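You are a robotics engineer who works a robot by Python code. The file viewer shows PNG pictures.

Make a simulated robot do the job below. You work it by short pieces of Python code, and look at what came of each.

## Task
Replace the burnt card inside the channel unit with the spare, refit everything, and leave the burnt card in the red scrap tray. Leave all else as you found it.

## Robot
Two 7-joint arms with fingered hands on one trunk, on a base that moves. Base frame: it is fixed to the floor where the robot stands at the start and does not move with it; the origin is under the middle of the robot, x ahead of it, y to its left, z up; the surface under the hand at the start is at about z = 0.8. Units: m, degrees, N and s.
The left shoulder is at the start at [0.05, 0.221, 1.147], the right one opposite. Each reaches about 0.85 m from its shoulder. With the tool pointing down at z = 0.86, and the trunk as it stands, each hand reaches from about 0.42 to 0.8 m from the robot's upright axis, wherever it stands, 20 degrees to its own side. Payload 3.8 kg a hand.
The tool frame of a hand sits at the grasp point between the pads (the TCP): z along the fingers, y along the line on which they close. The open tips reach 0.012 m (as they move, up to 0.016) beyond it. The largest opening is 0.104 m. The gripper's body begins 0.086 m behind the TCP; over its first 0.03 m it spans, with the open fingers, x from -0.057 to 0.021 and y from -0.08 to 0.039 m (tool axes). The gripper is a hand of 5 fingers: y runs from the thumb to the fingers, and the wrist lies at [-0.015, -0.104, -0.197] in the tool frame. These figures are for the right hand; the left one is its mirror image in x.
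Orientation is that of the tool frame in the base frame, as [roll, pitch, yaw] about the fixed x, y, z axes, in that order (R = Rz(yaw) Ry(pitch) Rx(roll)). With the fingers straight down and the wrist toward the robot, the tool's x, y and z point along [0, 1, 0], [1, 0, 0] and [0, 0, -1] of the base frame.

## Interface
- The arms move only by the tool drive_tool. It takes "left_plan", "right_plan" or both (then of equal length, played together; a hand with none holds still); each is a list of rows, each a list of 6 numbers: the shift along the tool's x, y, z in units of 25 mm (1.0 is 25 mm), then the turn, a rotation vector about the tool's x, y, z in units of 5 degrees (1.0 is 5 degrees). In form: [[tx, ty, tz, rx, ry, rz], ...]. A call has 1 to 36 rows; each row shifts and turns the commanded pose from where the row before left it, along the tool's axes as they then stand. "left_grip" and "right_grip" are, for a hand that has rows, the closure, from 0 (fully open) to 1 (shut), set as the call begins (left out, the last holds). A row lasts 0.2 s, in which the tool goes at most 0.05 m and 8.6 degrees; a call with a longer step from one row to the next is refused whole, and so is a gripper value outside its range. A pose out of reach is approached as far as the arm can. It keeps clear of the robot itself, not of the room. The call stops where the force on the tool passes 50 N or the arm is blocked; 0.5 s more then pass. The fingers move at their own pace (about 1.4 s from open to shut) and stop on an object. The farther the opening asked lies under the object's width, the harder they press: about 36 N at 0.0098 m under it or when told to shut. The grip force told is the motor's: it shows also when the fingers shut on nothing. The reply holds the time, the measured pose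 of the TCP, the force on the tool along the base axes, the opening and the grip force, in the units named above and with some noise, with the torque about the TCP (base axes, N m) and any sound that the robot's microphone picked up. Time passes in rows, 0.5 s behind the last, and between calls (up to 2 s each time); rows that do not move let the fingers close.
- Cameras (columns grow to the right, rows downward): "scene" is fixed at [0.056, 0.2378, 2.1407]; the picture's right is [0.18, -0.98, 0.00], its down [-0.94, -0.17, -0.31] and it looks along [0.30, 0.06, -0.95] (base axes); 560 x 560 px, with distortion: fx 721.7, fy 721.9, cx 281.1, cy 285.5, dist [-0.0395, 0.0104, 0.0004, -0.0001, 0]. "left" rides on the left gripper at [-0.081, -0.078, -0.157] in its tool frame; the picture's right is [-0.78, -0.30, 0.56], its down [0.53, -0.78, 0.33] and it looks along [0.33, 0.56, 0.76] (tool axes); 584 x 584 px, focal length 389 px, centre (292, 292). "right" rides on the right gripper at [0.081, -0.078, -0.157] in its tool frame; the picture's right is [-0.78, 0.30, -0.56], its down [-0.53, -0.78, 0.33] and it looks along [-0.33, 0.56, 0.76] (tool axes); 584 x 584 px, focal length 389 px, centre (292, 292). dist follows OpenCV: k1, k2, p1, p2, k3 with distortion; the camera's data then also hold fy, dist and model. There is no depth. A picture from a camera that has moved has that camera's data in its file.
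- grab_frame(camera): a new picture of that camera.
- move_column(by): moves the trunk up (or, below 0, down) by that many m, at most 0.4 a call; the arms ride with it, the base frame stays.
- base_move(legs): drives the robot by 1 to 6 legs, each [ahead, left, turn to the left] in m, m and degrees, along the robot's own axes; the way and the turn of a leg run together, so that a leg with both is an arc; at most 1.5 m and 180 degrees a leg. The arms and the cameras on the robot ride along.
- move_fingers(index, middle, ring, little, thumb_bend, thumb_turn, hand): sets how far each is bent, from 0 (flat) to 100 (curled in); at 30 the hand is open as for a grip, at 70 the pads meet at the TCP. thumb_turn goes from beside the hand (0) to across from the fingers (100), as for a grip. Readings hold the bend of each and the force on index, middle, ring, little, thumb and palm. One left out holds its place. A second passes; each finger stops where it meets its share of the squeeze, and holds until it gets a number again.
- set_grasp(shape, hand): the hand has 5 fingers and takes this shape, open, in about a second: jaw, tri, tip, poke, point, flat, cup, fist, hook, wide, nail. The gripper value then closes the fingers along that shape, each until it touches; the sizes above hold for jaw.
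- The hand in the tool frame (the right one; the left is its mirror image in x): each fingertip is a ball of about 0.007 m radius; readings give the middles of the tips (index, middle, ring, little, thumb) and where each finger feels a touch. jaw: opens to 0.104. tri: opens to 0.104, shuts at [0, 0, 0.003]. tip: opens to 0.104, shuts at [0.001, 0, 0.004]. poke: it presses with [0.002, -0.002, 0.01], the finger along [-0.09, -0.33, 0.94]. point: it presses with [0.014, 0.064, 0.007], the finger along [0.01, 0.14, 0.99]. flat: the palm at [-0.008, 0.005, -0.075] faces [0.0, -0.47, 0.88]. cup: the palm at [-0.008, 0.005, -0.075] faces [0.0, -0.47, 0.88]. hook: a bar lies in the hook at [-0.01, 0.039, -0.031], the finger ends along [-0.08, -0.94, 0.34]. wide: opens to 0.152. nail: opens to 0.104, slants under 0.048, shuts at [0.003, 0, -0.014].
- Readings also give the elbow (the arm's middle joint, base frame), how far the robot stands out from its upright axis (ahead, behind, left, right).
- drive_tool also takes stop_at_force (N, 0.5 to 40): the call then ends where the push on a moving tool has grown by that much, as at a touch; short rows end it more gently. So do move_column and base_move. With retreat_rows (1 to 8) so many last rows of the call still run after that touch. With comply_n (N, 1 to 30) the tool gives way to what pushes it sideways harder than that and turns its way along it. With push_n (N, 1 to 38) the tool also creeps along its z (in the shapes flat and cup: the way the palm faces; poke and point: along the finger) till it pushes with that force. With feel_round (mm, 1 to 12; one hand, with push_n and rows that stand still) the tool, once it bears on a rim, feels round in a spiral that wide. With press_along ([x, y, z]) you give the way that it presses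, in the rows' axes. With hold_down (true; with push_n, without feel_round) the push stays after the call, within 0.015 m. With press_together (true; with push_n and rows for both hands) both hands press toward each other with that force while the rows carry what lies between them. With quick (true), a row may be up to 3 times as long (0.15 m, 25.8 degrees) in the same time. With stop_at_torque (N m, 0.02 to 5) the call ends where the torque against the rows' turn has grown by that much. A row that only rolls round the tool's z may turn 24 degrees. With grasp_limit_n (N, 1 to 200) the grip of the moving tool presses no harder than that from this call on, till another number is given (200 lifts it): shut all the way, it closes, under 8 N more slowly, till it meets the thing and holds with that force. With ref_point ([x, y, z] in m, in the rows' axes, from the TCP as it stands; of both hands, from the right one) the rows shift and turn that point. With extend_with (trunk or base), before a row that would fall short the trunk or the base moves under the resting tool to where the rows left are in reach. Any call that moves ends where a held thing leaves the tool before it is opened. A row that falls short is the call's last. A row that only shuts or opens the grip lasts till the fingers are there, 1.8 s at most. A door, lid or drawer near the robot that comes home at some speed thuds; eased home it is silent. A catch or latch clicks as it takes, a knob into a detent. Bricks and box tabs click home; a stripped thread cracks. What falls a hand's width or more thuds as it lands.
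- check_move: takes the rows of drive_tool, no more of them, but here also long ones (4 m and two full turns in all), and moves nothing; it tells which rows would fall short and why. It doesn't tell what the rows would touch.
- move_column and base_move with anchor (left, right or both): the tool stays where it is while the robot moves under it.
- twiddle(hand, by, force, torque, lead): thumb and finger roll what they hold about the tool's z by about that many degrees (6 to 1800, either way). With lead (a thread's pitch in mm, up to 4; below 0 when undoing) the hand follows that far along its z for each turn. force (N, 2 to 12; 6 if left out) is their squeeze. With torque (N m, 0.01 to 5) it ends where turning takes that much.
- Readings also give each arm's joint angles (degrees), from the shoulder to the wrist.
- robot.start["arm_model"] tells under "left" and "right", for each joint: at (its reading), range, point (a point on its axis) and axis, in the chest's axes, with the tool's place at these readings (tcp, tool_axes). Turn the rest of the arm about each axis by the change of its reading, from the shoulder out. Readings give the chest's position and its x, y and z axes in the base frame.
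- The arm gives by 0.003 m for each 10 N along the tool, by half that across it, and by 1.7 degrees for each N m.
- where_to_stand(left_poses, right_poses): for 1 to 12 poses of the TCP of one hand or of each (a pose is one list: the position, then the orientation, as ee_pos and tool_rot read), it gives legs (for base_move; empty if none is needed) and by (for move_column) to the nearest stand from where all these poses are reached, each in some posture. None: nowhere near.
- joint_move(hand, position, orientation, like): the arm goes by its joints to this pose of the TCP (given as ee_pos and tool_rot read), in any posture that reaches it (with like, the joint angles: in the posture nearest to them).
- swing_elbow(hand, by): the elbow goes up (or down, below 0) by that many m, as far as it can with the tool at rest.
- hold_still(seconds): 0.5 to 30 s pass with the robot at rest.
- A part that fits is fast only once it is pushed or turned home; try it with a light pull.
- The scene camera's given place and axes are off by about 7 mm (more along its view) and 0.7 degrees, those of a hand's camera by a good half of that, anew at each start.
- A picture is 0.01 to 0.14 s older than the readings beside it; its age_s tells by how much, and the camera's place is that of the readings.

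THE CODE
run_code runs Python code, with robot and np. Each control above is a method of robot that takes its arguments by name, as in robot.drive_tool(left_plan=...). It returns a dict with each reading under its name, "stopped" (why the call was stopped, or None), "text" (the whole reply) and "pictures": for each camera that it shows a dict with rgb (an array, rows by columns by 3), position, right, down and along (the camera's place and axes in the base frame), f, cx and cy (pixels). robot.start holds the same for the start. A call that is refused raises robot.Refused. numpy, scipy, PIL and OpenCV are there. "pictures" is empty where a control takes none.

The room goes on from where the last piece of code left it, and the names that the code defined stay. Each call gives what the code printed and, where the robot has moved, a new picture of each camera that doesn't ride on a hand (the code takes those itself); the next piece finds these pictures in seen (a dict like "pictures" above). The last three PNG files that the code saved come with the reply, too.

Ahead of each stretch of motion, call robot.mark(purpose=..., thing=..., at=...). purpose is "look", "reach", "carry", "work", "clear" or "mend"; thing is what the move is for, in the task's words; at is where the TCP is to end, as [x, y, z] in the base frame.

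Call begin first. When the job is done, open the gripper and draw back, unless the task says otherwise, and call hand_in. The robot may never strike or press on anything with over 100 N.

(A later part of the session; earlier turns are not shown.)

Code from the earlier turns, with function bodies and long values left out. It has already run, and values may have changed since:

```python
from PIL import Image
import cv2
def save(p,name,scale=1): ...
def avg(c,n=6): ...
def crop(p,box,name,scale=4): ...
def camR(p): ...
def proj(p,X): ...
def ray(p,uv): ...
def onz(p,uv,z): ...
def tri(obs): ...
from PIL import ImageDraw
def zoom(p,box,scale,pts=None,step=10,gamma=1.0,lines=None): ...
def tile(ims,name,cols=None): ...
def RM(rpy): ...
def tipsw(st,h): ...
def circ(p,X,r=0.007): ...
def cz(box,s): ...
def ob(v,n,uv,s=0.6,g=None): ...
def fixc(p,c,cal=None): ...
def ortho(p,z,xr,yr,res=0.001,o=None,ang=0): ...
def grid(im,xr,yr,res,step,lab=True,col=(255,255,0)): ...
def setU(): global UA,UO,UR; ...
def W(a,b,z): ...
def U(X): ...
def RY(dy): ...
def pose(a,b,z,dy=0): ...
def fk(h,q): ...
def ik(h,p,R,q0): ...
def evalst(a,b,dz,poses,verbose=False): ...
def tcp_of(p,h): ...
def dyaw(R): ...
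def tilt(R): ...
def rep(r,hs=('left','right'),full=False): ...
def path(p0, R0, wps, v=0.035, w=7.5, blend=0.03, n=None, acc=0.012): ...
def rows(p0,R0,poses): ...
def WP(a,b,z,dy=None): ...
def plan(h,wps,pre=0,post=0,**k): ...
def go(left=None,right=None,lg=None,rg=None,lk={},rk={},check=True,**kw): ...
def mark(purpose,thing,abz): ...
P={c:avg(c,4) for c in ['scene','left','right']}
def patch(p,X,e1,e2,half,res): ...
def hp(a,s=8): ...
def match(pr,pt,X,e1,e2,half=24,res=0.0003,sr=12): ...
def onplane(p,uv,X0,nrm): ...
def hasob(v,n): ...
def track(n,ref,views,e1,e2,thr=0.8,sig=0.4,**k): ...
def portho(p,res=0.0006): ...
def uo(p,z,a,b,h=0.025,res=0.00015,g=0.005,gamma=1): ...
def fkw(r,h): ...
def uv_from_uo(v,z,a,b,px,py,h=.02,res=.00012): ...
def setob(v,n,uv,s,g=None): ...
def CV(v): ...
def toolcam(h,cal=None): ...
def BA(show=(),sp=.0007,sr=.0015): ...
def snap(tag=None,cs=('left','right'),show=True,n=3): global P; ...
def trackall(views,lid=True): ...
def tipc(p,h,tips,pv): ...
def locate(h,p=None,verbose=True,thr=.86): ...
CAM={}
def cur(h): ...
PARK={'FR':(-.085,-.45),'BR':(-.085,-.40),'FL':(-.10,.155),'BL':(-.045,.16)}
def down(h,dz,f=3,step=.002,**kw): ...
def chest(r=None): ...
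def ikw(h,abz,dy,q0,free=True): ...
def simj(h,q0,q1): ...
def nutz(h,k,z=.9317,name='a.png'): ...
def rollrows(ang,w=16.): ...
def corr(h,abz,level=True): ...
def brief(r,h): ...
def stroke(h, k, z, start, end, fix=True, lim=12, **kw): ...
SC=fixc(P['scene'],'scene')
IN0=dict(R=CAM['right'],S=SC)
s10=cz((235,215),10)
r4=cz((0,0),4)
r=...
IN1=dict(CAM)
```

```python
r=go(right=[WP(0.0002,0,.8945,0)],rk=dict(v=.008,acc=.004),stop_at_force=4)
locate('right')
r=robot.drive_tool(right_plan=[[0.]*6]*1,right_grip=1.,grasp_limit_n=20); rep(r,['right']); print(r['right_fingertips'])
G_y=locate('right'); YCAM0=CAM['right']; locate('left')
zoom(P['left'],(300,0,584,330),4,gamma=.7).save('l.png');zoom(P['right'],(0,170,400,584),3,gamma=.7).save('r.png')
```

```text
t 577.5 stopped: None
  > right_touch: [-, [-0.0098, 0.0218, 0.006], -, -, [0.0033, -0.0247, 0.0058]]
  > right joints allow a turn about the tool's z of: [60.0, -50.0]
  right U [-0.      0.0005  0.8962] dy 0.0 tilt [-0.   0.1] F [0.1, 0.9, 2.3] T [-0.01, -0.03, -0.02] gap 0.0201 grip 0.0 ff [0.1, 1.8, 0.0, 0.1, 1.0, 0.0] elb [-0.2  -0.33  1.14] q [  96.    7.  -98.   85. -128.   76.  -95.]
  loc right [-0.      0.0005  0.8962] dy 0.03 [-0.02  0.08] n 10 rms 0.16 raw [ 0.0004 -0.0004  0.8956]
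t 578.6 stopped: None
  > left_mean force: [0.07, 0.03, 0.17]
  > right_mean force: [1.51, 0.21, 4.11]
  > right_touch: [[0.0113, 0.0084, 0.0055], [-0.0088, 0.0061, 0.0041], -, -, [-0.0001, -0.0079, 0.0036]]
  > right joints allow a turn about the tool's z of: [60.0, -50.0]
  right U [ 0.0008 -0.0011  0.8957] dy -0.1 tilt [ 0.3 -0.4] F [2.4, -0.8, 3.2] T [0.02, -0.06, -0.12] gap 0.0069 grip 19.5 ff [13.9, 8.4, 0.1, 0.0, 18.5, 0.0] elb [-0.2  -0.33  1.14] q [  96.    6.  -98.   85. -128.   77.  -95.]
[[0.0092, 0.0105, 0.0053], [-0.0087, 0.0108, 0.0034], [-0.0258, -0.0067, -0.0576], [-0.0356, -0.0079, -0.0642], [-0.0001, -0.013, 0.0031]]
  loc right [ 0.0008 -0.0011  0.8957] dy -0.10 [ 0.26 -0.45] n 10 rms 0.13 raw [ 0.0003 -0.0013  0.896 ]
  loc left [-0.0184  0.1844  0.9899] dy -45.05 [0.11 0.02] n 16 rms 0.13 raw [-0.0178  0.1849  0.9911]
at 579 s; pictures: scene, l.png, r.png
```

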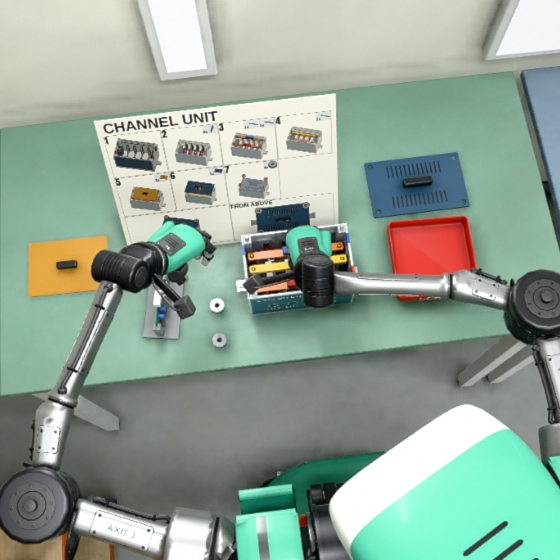

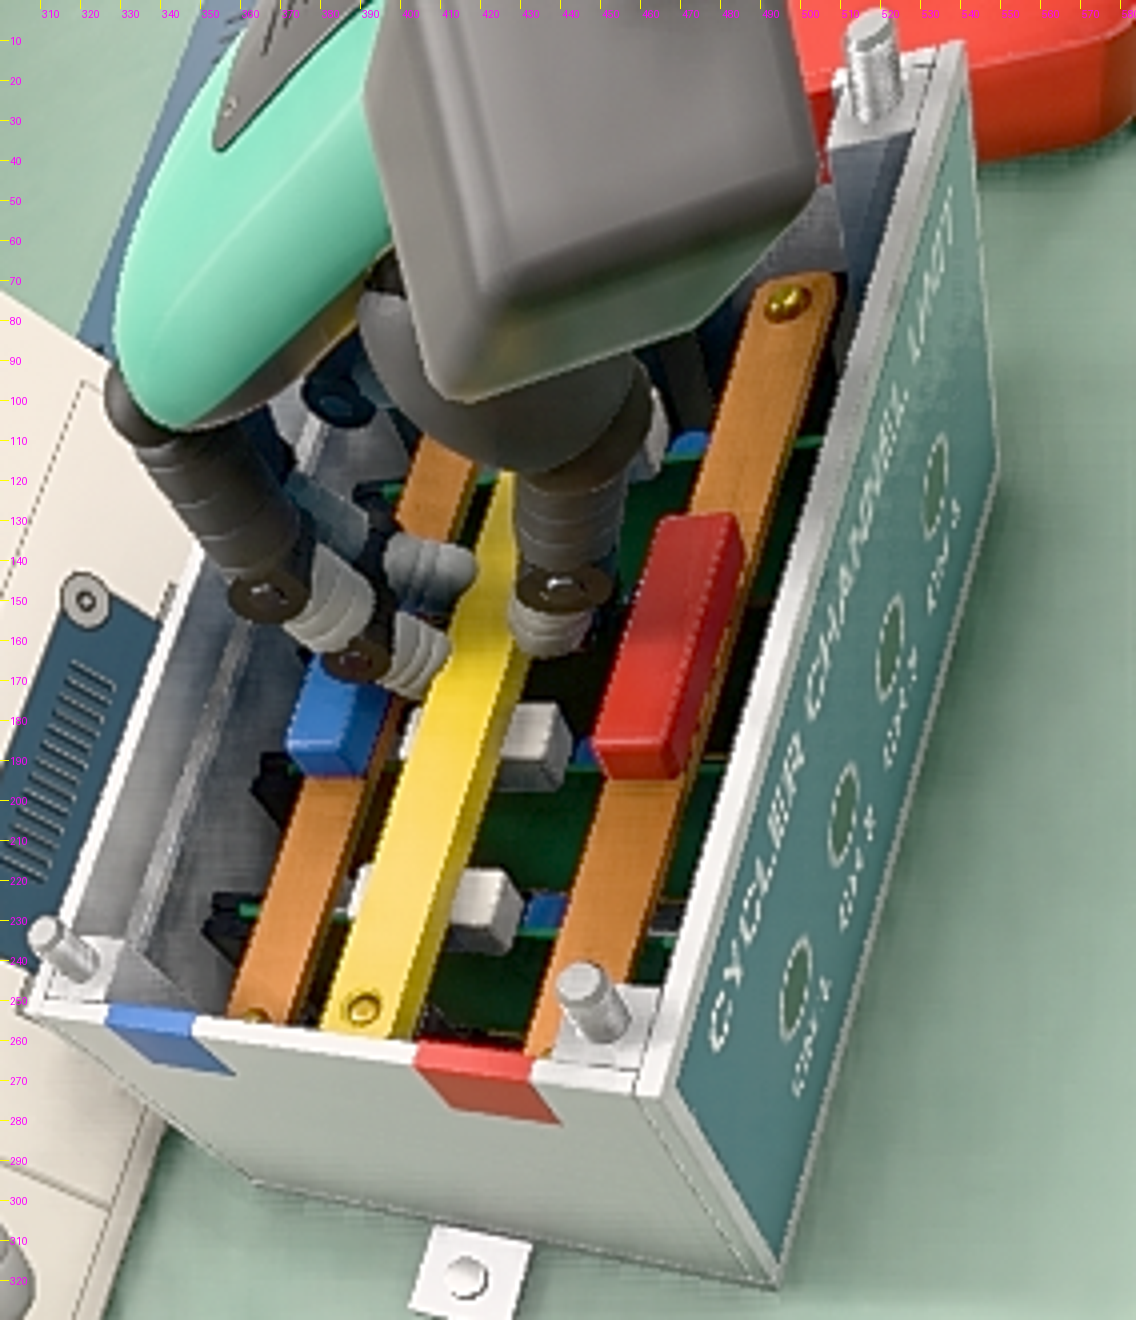

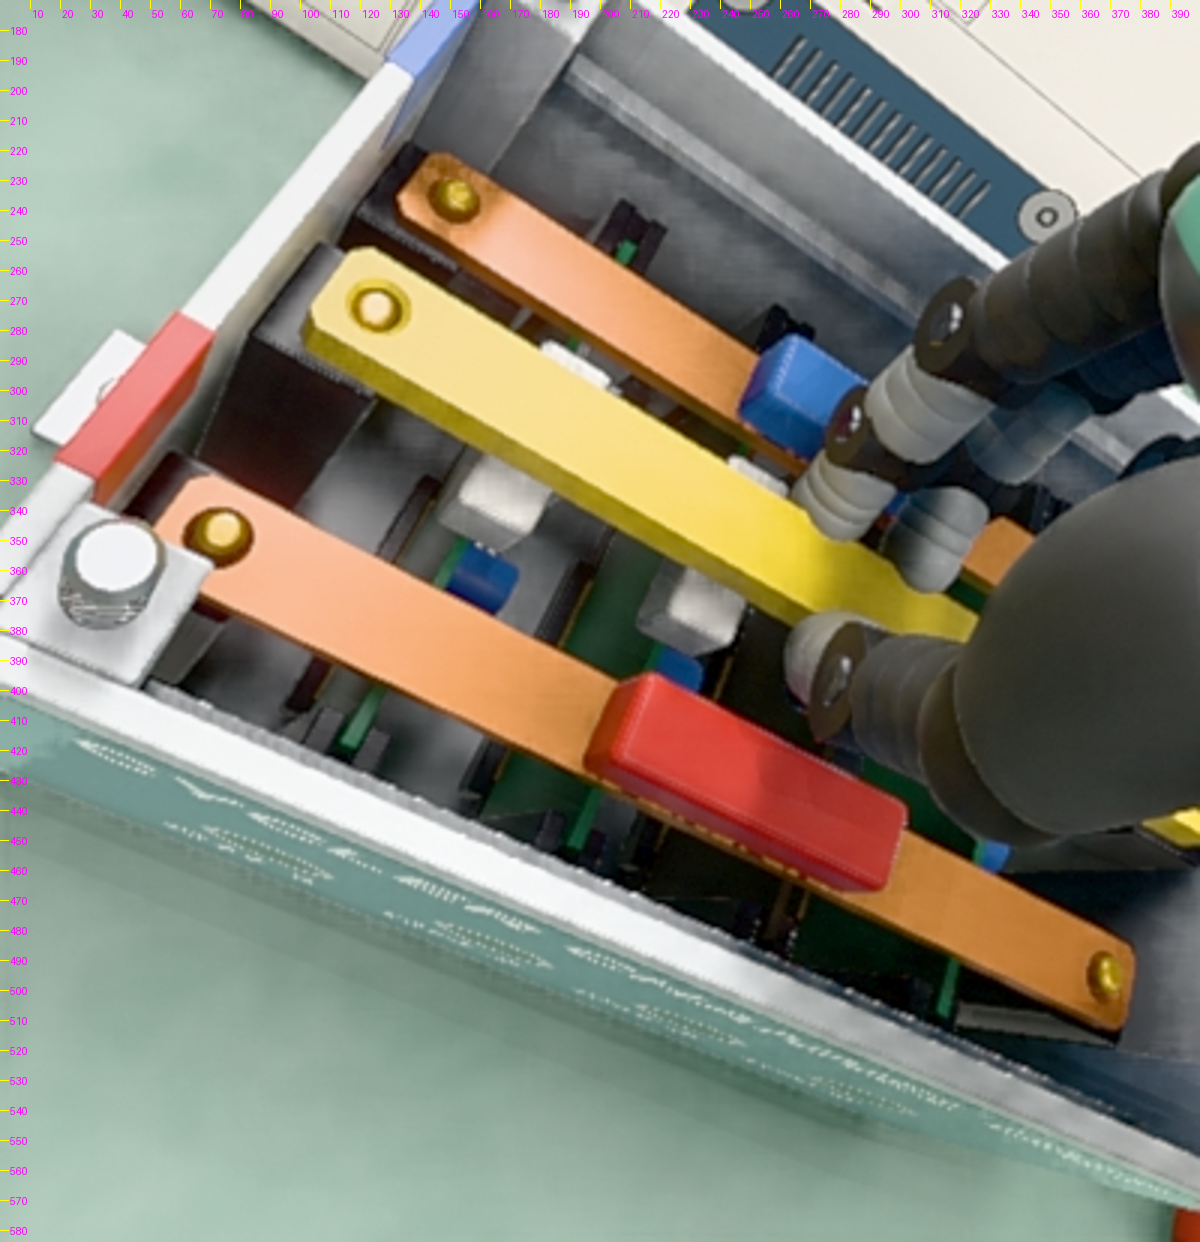

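```python
mark('work','yellow hold-down bar: pull off its pins',(0,0,.912))
r=robot.drive_tool(right_plan=[[0,0,-.002/.025,0,0,0]]*8,stop_at_force=22); rep(r,['right']); print(r['right_fingertips'])
locate('right'); locate('left')
zoom(P['left'],(300,0,584,330),3,gamma=.7).save('l.png');zoom(P['right'],(0,170,450,584),3,gamma=.7).save('r.png')
```

```text
t 581.3 stopped: None
  > right_touch: [[0.0092, 0.0067, 0.0048], [-0.0087, 0.0068, 0.0045], -, -, [-0.0004, -0.0074, 0.0027]]
  > right joints allow a turn about the tool's z of: [70.0, -50.0]
  right U [ 0.0009 -0.0016  0.9098] dy 0.0 tilt [ 0.  -0.4] F [-0.4, -0.4, -0.2] T [-0.02, 0.02, 0.0] gap 0.0057 grip 14.1 ff [8.0, 6.6, 0.0, 0.0, 14.5, 0.0] elb [-0.2  -0.33  1.15] q [  97.    7.  -97.   85. -127.   78.  -96.]
[[0.0086, 0.0106, 0.0047], [-0.0083, 0.0113, 0.0044], [-0.0256, -0.0051, -0.0656], [-0.0373, -0.0053, -0.0705], [-0.0001, -0.013, 0.0031]]
  loc right [ 0.0009 -0.0016  0.9098] dy 0.01 [ 0.02 -0.37] n 10 rms 0.15 raw [ 0.0011 -0.0017  0.9081]
  loc left [-0.0186  0.1846  0.99  ] dy -44.97 [ 0.09 -0.  ] n 15 rms 0.11 raw [-0.0175  0.1855  0.991 ]
at 581 s; pictures: scene, l.png, r.png
```

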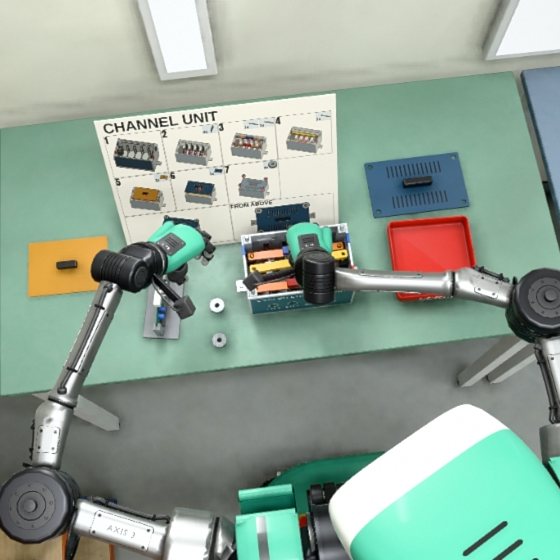

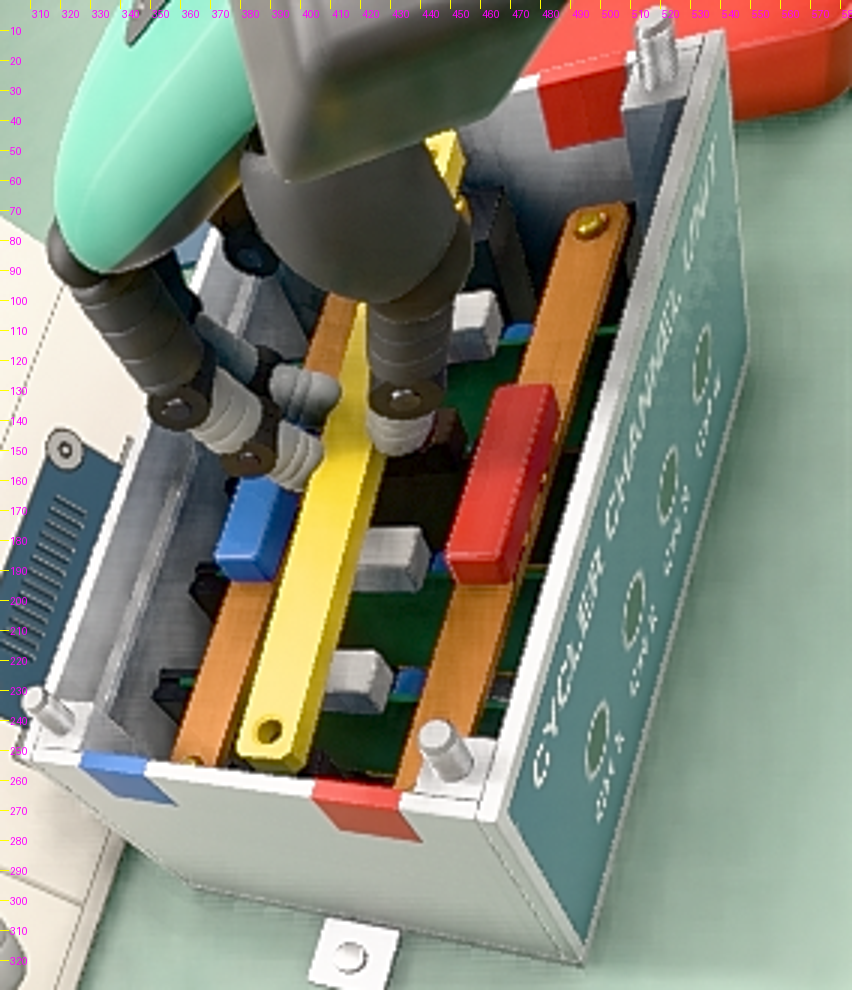

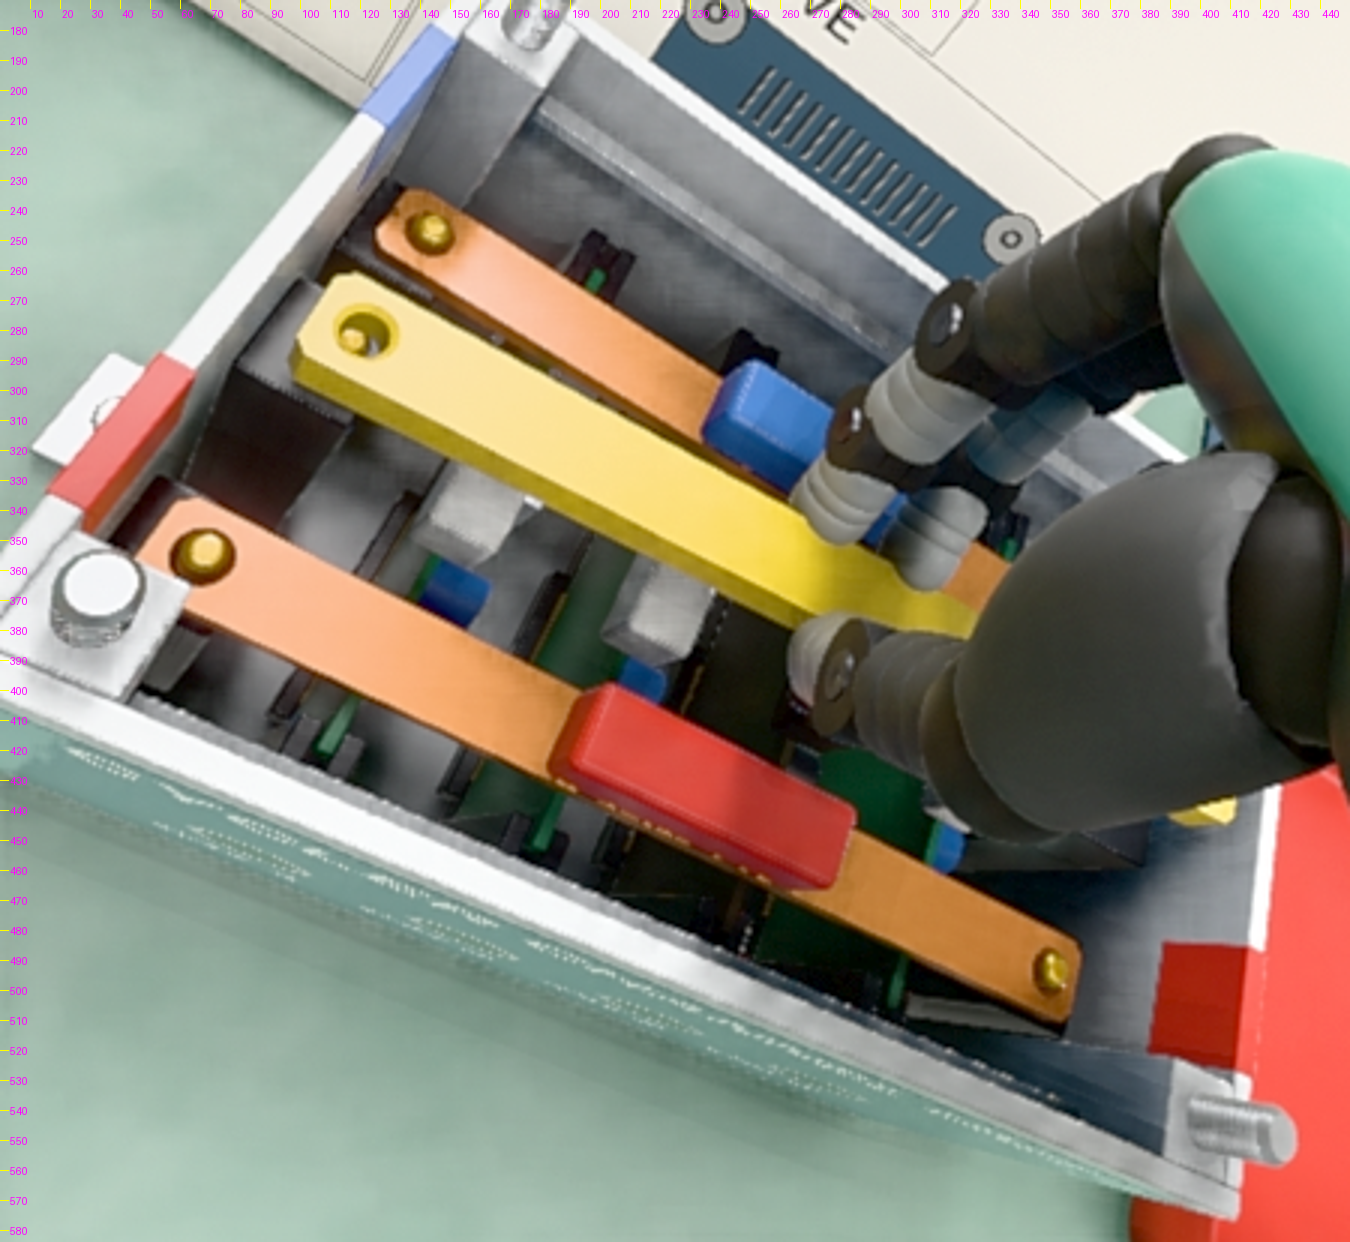

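```python
X,e=tri([(CAM['right'],(120.3,281.7)),(CAM['left'],(389.3,243.7))]); print(U(X),e)
tile([uo(CAM[h],z,0,0,h=(.025,.105),res=.00013,g=.005,gamma=.7) for z in (.906,.909) for h in ('left','right')],'b.png',1)
```

```text
[-0.0045  0.0823  0.908 ] [array([ 0.3, -0.7]), array([0.4, 0. ])]
at 581 s; pictures: b.png
```

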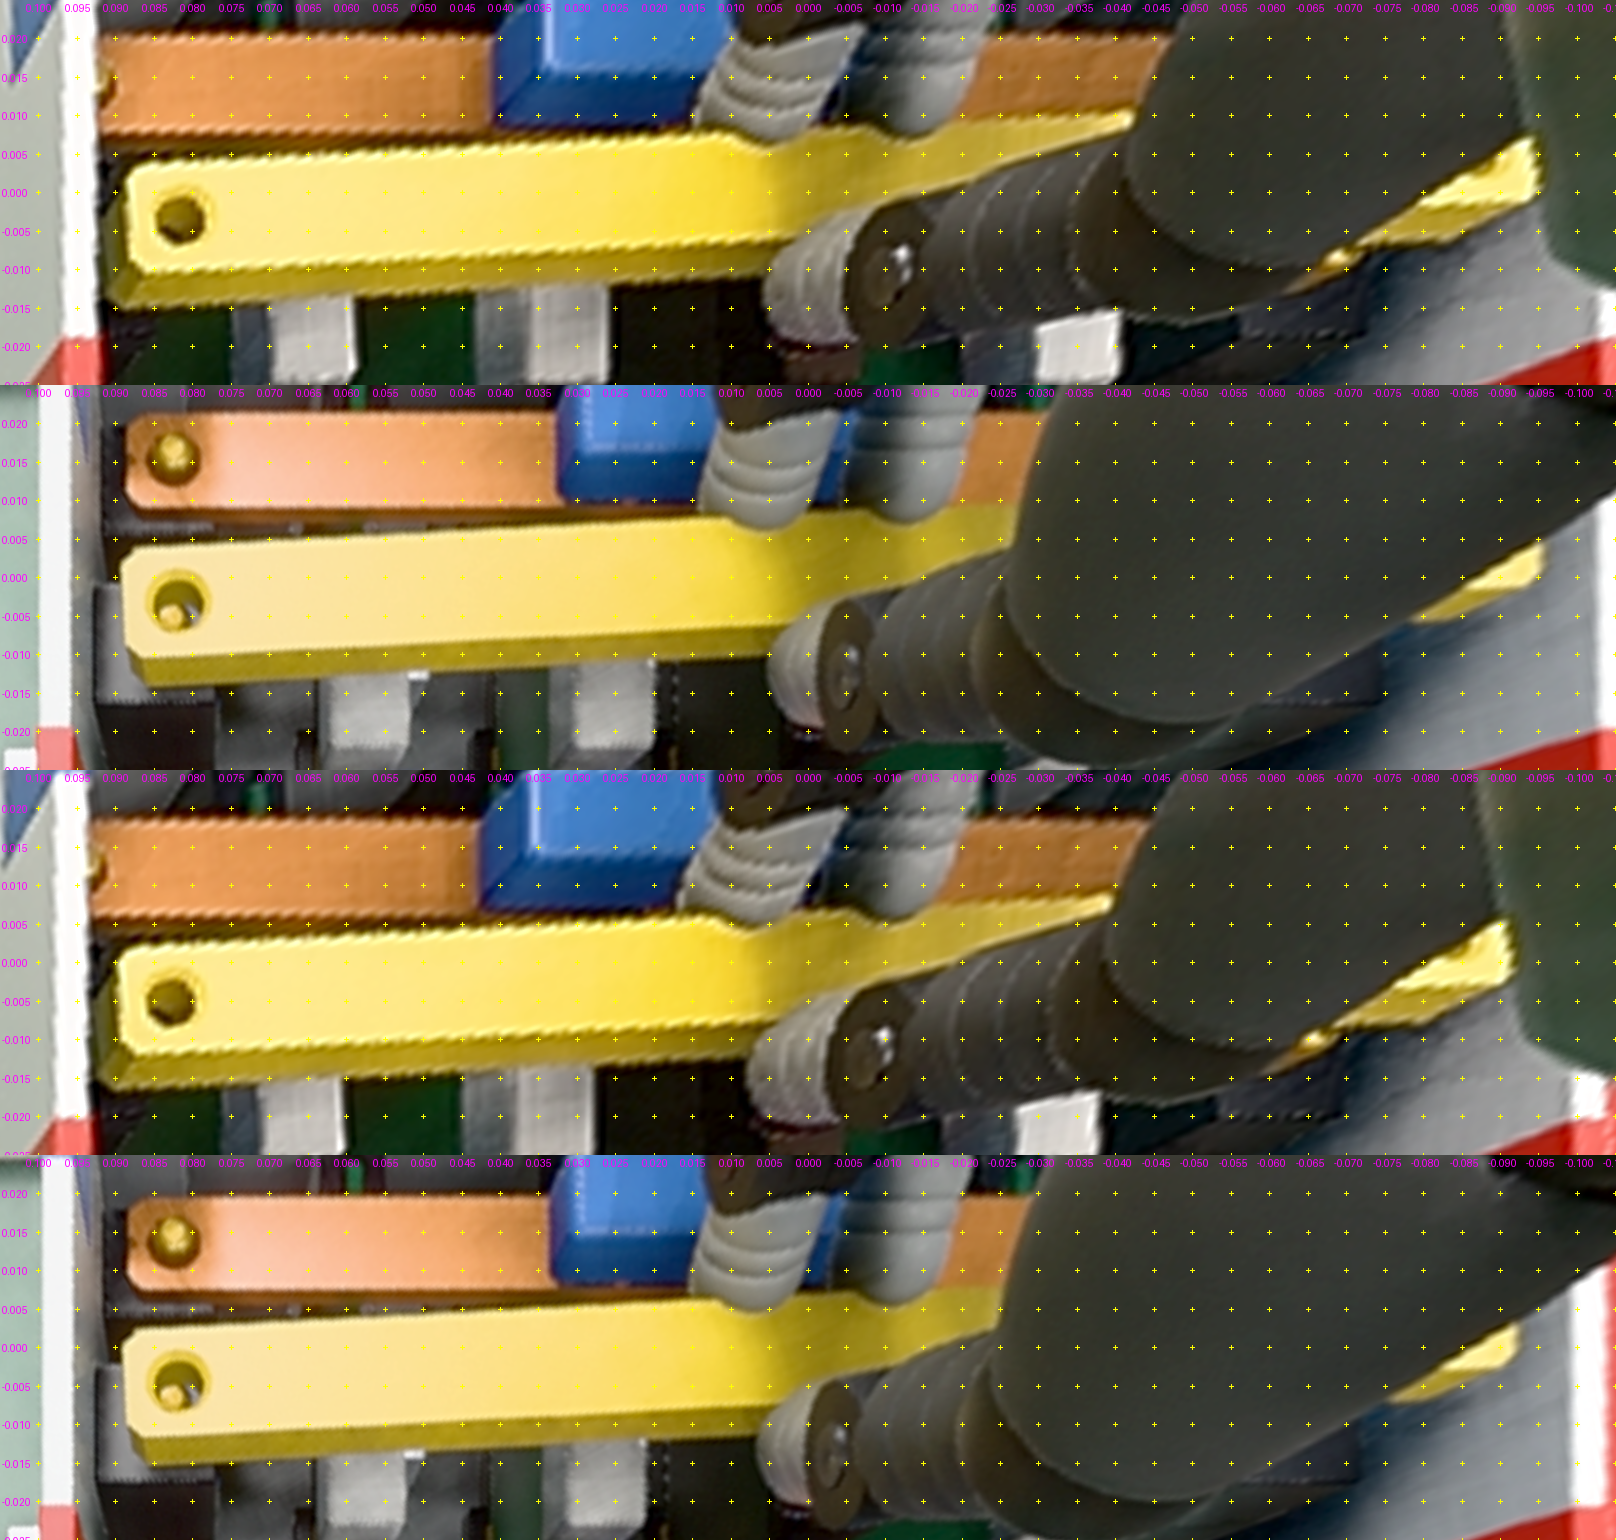

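```python
pr_,Rr_=cur('right'); YH=dict(hole=Rr_.T@(X-pr_)); print('left hole in tool',YH)
for n,a,b in [('idx DIP',(300+250/3,458/3),(851/3,170+420/3)),('idx PIP',(300+175/3,408/3),(950/3,170+322/3)),('thumb IP',(300+402/3,398/3),(841/3,170+675/3))]:
    Xj,e=tri([(CAM['left'],a),(CAM['right'],b)]); print(n,Rr_.T@(Xj-pr_),e)
def toolplane(p,pos,R,x,res=.0002):
    ys=np.arange(.08,-.08,-res); zs=np.arange(-.11,.02,res); Y,Z=np.meshgrid(ys,zs)
    G=pos+np.stack([np.full(Y.size,x),Y.ravel(),Z.ravel()],1)@R.T
    uv=proj(p,G).reshape(Y.shape+(2,)).astype(np.float32)-.5
    im=Image.fromarray(cv2.remap((255*(p['rgb']/255.)**.6).astype(np.uint8),uv[...,0],uv[...,1],cv2.INTER_CUBIC)); d=ImageDraw.Draw(im)
    for y in np.arange(-.07,.08,.01):
        d.text(((.08-y)/res-8,2),'%d'%round(y*1000),fill=(255,0,255))
        for z in np.arange(-.1,.02,.01):
            u,v=(.08-y)/res,(z+.11)/res; d.line([(u-2,v),(u+2,v)],fill=(255,255,0));d.line([(u,v-2),(u,v+2)],fill=(255,255,0)); d.text((2,v-5),'%d'%round(z*1000),fill=(255,0,255))
    return im
pr1,Rr1=None,None
tile([toolplane(CAM['left'],pr_,Rr_,.009),toolplane(CAM['left'],pr_,Rr_,0.0),toolplane(IN1['left'],W(-.0006,.0012,.9252),RY(0),.009),toolplane(IN1['left'],W(-.0006,.0012,.9252),RY(0),0)],'a.png',2)
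```

```text
left hole in tool {'hole': array([ 0.0839, -0.0054,  0.0012])}
idx DIP [ 0.0188  0.0148 -0.0151] [array([-0.8, -0.2]), array([-0.7,  1.1])]
idx PIP [ 0.0183  0.0259 -0.0353] [array([-0.1, -0.1]), array([-0.1,  0.1])]
thumb IP [ 0.0087 -0.0225 -0.0192] [array([ 0.2, -0.1]), array([ 0. , -0.4])]
at 581 s; pictures: a.png
```

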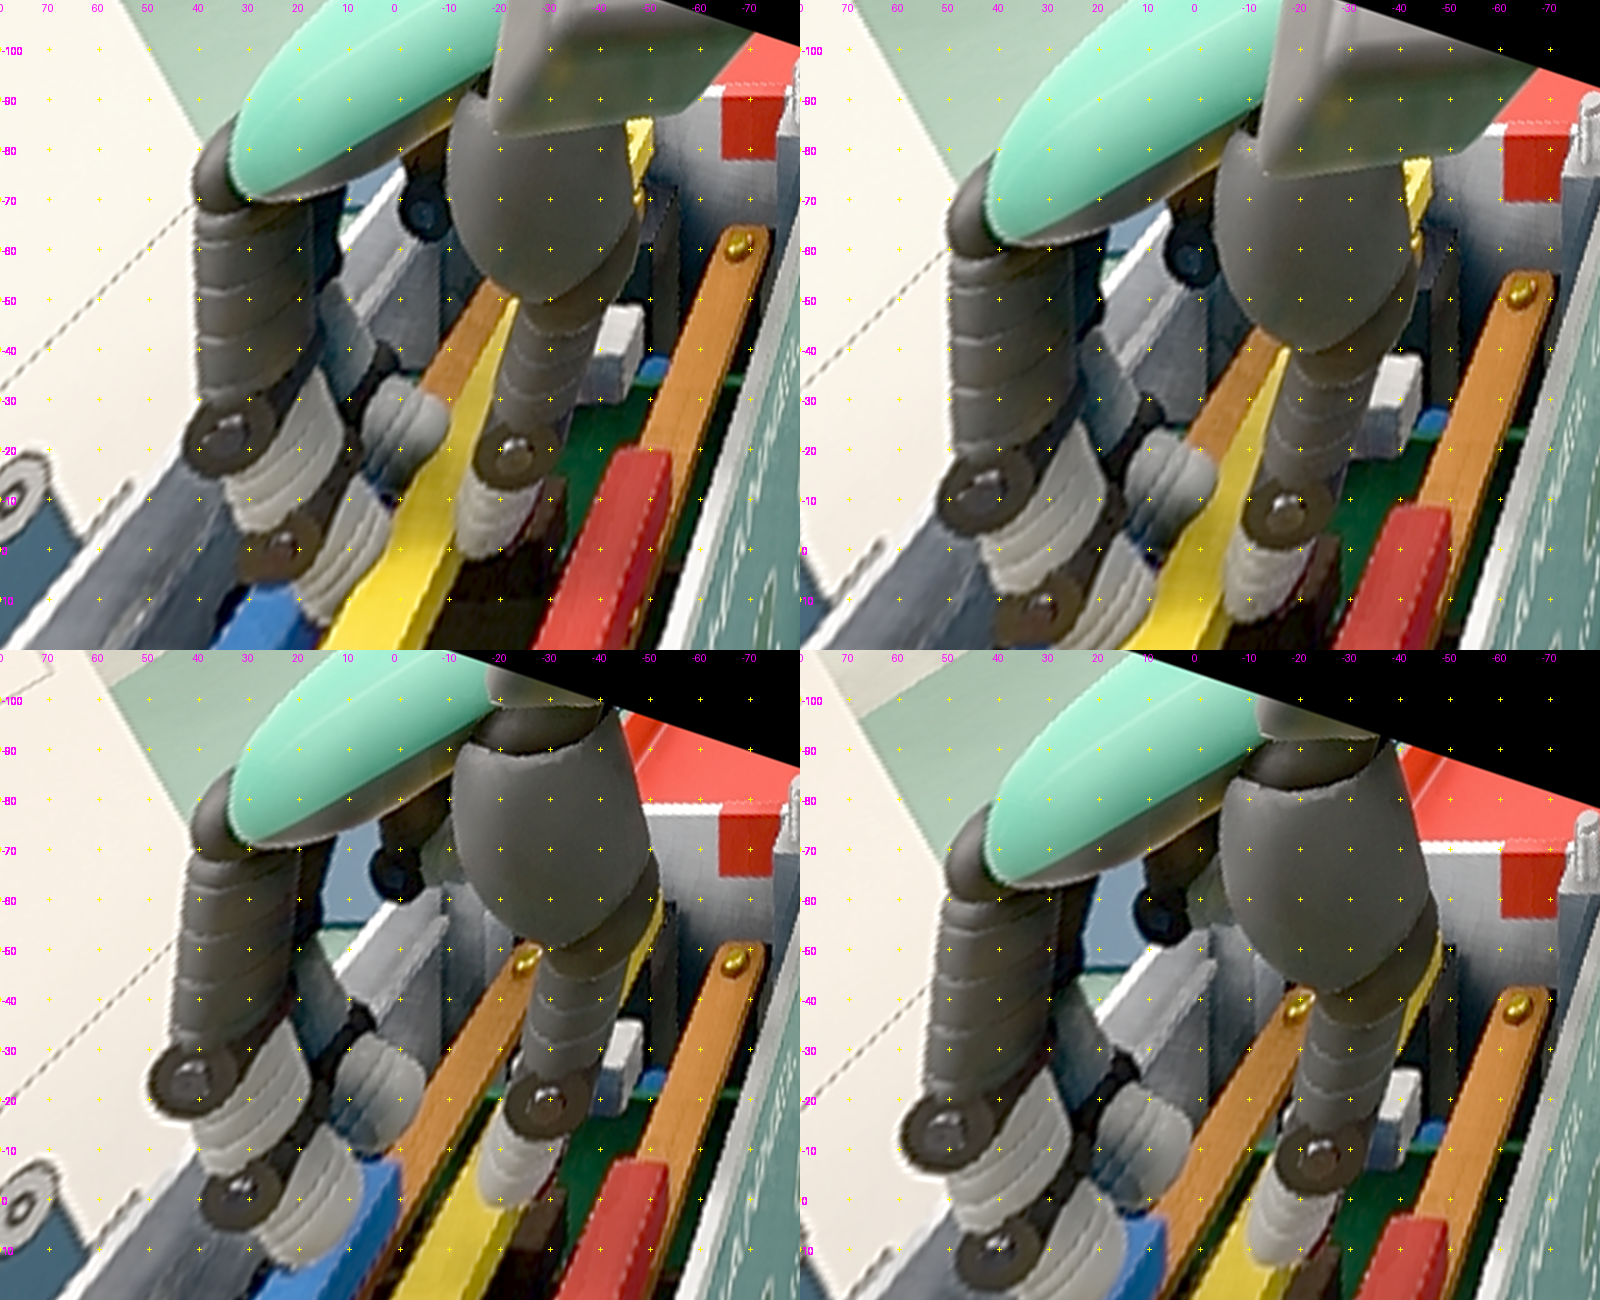

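```python
mark('carry','yellow hold-down bar (held aside)',(.06,-.43,.90))
r=robot.set_grasp(shape='tip',hand='left')
pr=plan('right',[WP(.001,-.0016,.962,0),WP(.05,-.40,.955,18),WP(.06,-.43,.90,20)],blend=[.02,.04],v=.035,acc=.009)
pl=plan('left',[WP(-.032,.01,.985,-88),WP(-.032,0,.935,-90)],blend=.03)
pl=[[0.]*6]*(len(pr)-len(pl))+pl
print(len(pl),robot.check_move(left_plan=pl,right_plan=pr)['text'][:200])
r=robot.drive_tool(left_plan=pl,right_plan=pr,left_grip=.385); rep(r); print(r['left_fingertips'])
locate('left'); locate('right')
zoom(P['left'],(100,100,584,584),2.6,gamma=.7).save('l.png');save(P['right'],'r.png',1.2)
tile([uo(CAM['left'],z,0,0,h=(.065,.105),res=.00018,g=.01,gamma=.7) for z in (.876,.890)],'b.png',1)
```

```text
18 right hand would fall short: row 17 (row 17: joint 7 at its end (1 is at the shoulder); short by 0.01 m and 1.0 degrees; another posture of the arm reaches the last pose; with extend_with the robot lo
t 587.5 stopped: stopped in row 17 (right hand): the held thing left the tool; the commanded pose is now the measured one
  > right hand out of reach, approached as far as the arm can: row 17 (row 17: joint 7 at its end (1 is at the shoulder); short by 0.011 m and 1.0 degrees)
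  > left joints allow a turn about the tool's z of: [130.0, -210.0]
  > right joints allow a turn about the tool's z of: [160.0, 0.0]
  > stopped in row 17 (right hand): the held thing left the tool; the commanded pose is now the measured one
  left U [-0.0345  0.0105  0.9722] dy -87.6 tilt [-0.1  0.1] F [-0.7, -0.5, 0.3] T [0.02, 0.01, 0.01] gap 0.0648 grip 0.1 ff [0.0, 0.1, 0.1, 0.0, 0.1, 0.0] elb [-0.28  0.32  1.18] q [ 108.   49. -100.   93.  124.  -62.  -52.]
  right U [ 0.0546 -0.4116  0.9247] dy 19.0 tilt [-0.2  0.3] F [0.1, 1.0, -0.8] T [-0.01, -0.04, 0.01] gap 0.0 grip 18.4 ff [0.0, 0.0, 0.1, 0.0, 0.1, 0.1] elb [-0.35 -0.57  1.15] q [  96.   65.  -93.   91.  -96.   49. -172.]
[[-0.0003, 0.0386, 0.0041], [0.0085, -0.0047, -0.0474], [0.0242, -0.0073, -0.0555], [0.036, -0.008, -0.0617], [0.0012, -0.0402, 0.003]]
  loc left [-0.0345  0.0105  0.9722] dy -87.57 [-0.14  0.06] n 12 rms 0.13 raw [-0.0342  0.0094  0.972 ]
  loc right [ 0.0546 -0.4116  0.9247] dy 19.05 [-0.18  0.27] n 0 rms 0.00 raw [ 0.0546 -0.4116  0.9247]
at 587 s; pictures: scene, l.png, r.png, b.png
```

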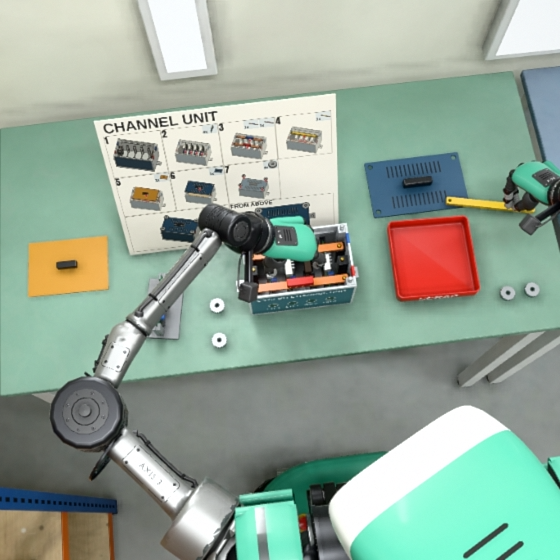

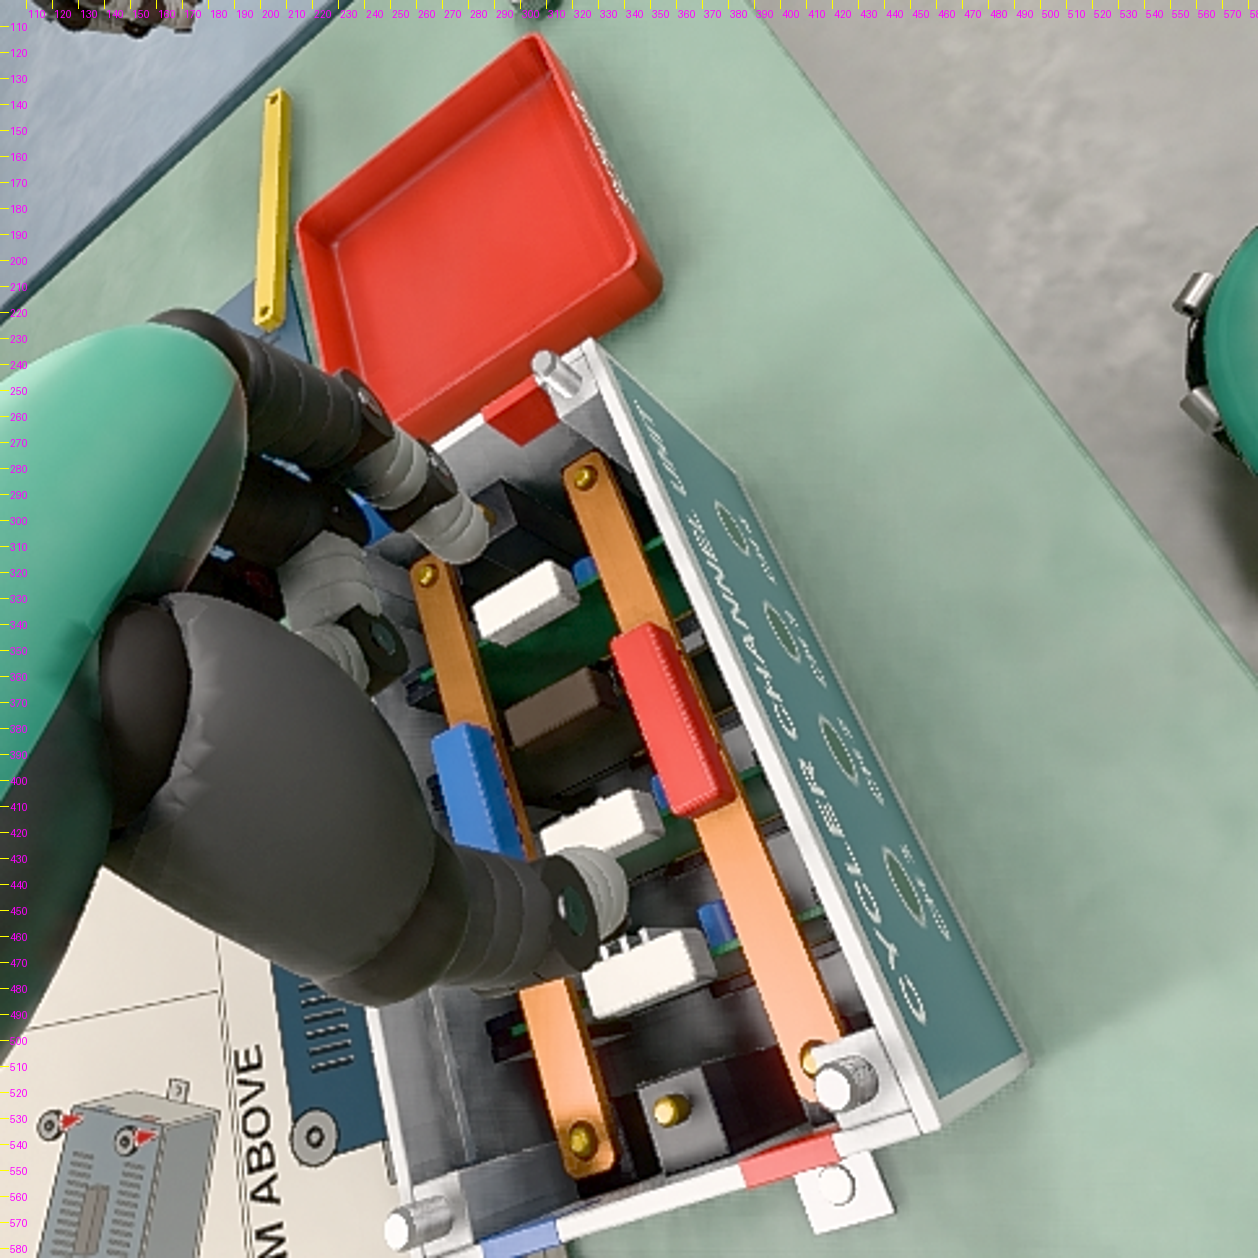

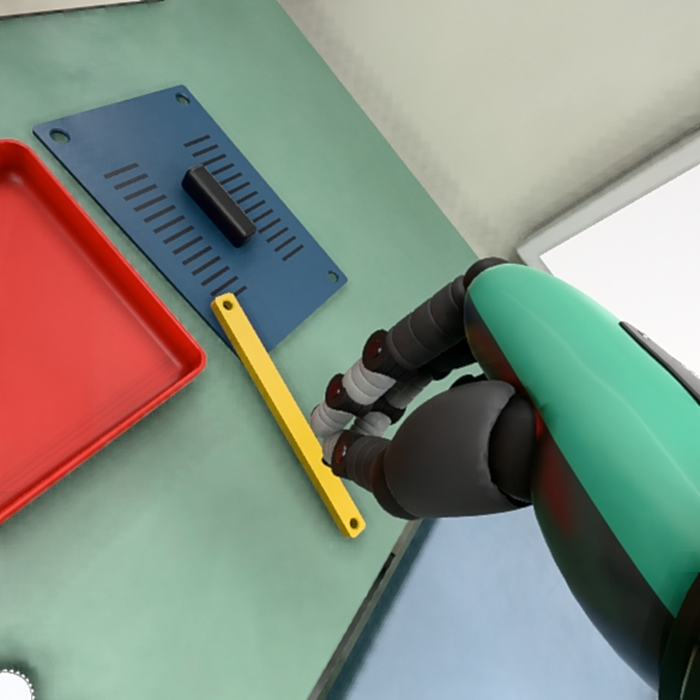

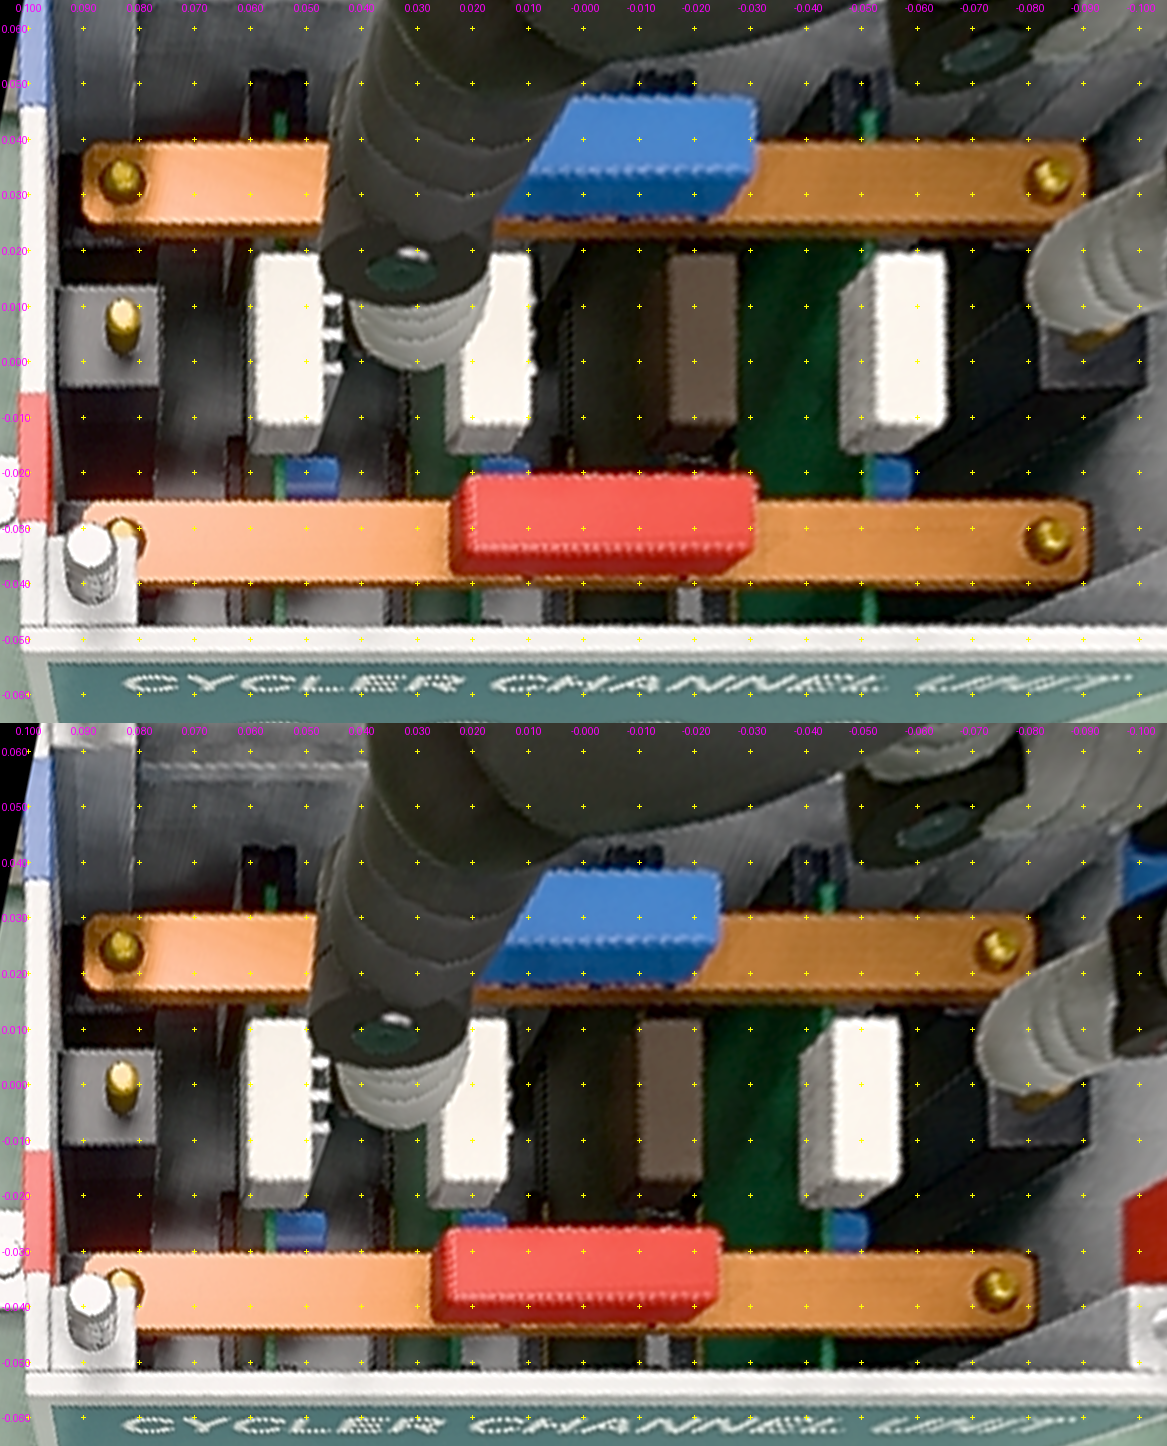

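```python
YV=[CAM['right'],CAM['left']]
def go(left=None,right=None,lg=None,rg=None,lk={},rk={},**kw):
    pl={}
    if left is not None: pl['left_plan']=plan('left',left,**lk)
    if right is not None: pl['right_plan']=plan('right',right,**rk)
    n=max(len(x) for x in pl.values())
    for k in pl: pl[k]=pl[k]+[[0.]*6]*(n-len(pl[k]))
    c=robot.check_move(**pl)
    assert 'every row is in reach' in c['text'],c['text'][:600]
    if lg is not None: pl['left_grip']=lg
    if rg is not None: pl['right_grip']=rg
    r=robot.drive_tool(**pl,**kw); rep(r,[h for h in('left','right') if h+'_plan' in pl]); return r
mark('reach','red bus bar',(-.032,0,.888))
r=go(left=[WP(-.032,0,.935,-90),WP(-.032,0,.888,-90)],lk=dict(v=.012,acc=.005,blend=.02),stop_at_force=5)
p,R=locate('left')
zoom(P['left'],(150,150,500,584),2.8,gamma=.7).save('l.png')
```

```text
t 591.4 stopped: None
  > left joints allow a turn about the tool's z of: [130.0, -200.0]
  left U [-0.0316  0.      0.8881] dy -89.6 tilt [0.2 0. ] F [-0.1, 0.1, 0.6] T [-0.03, -0.02, 0.0] gap 0.0648 grip 0.1 ff [0.0, 0.0, 0.1, 0.1, 0.0, 0.0] elb [-0.27  0.31  1.15] q [  99.   46. -102.   90.  122.  -55.  -58.]
  loc left [-0.0316  0.      0.8881] dy -89.60 [0.18 0.05] n 9 rms 0.14 raw [-0.0312  0.0005  0.8878]
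at 591 s; pictures: scene, l.png
```

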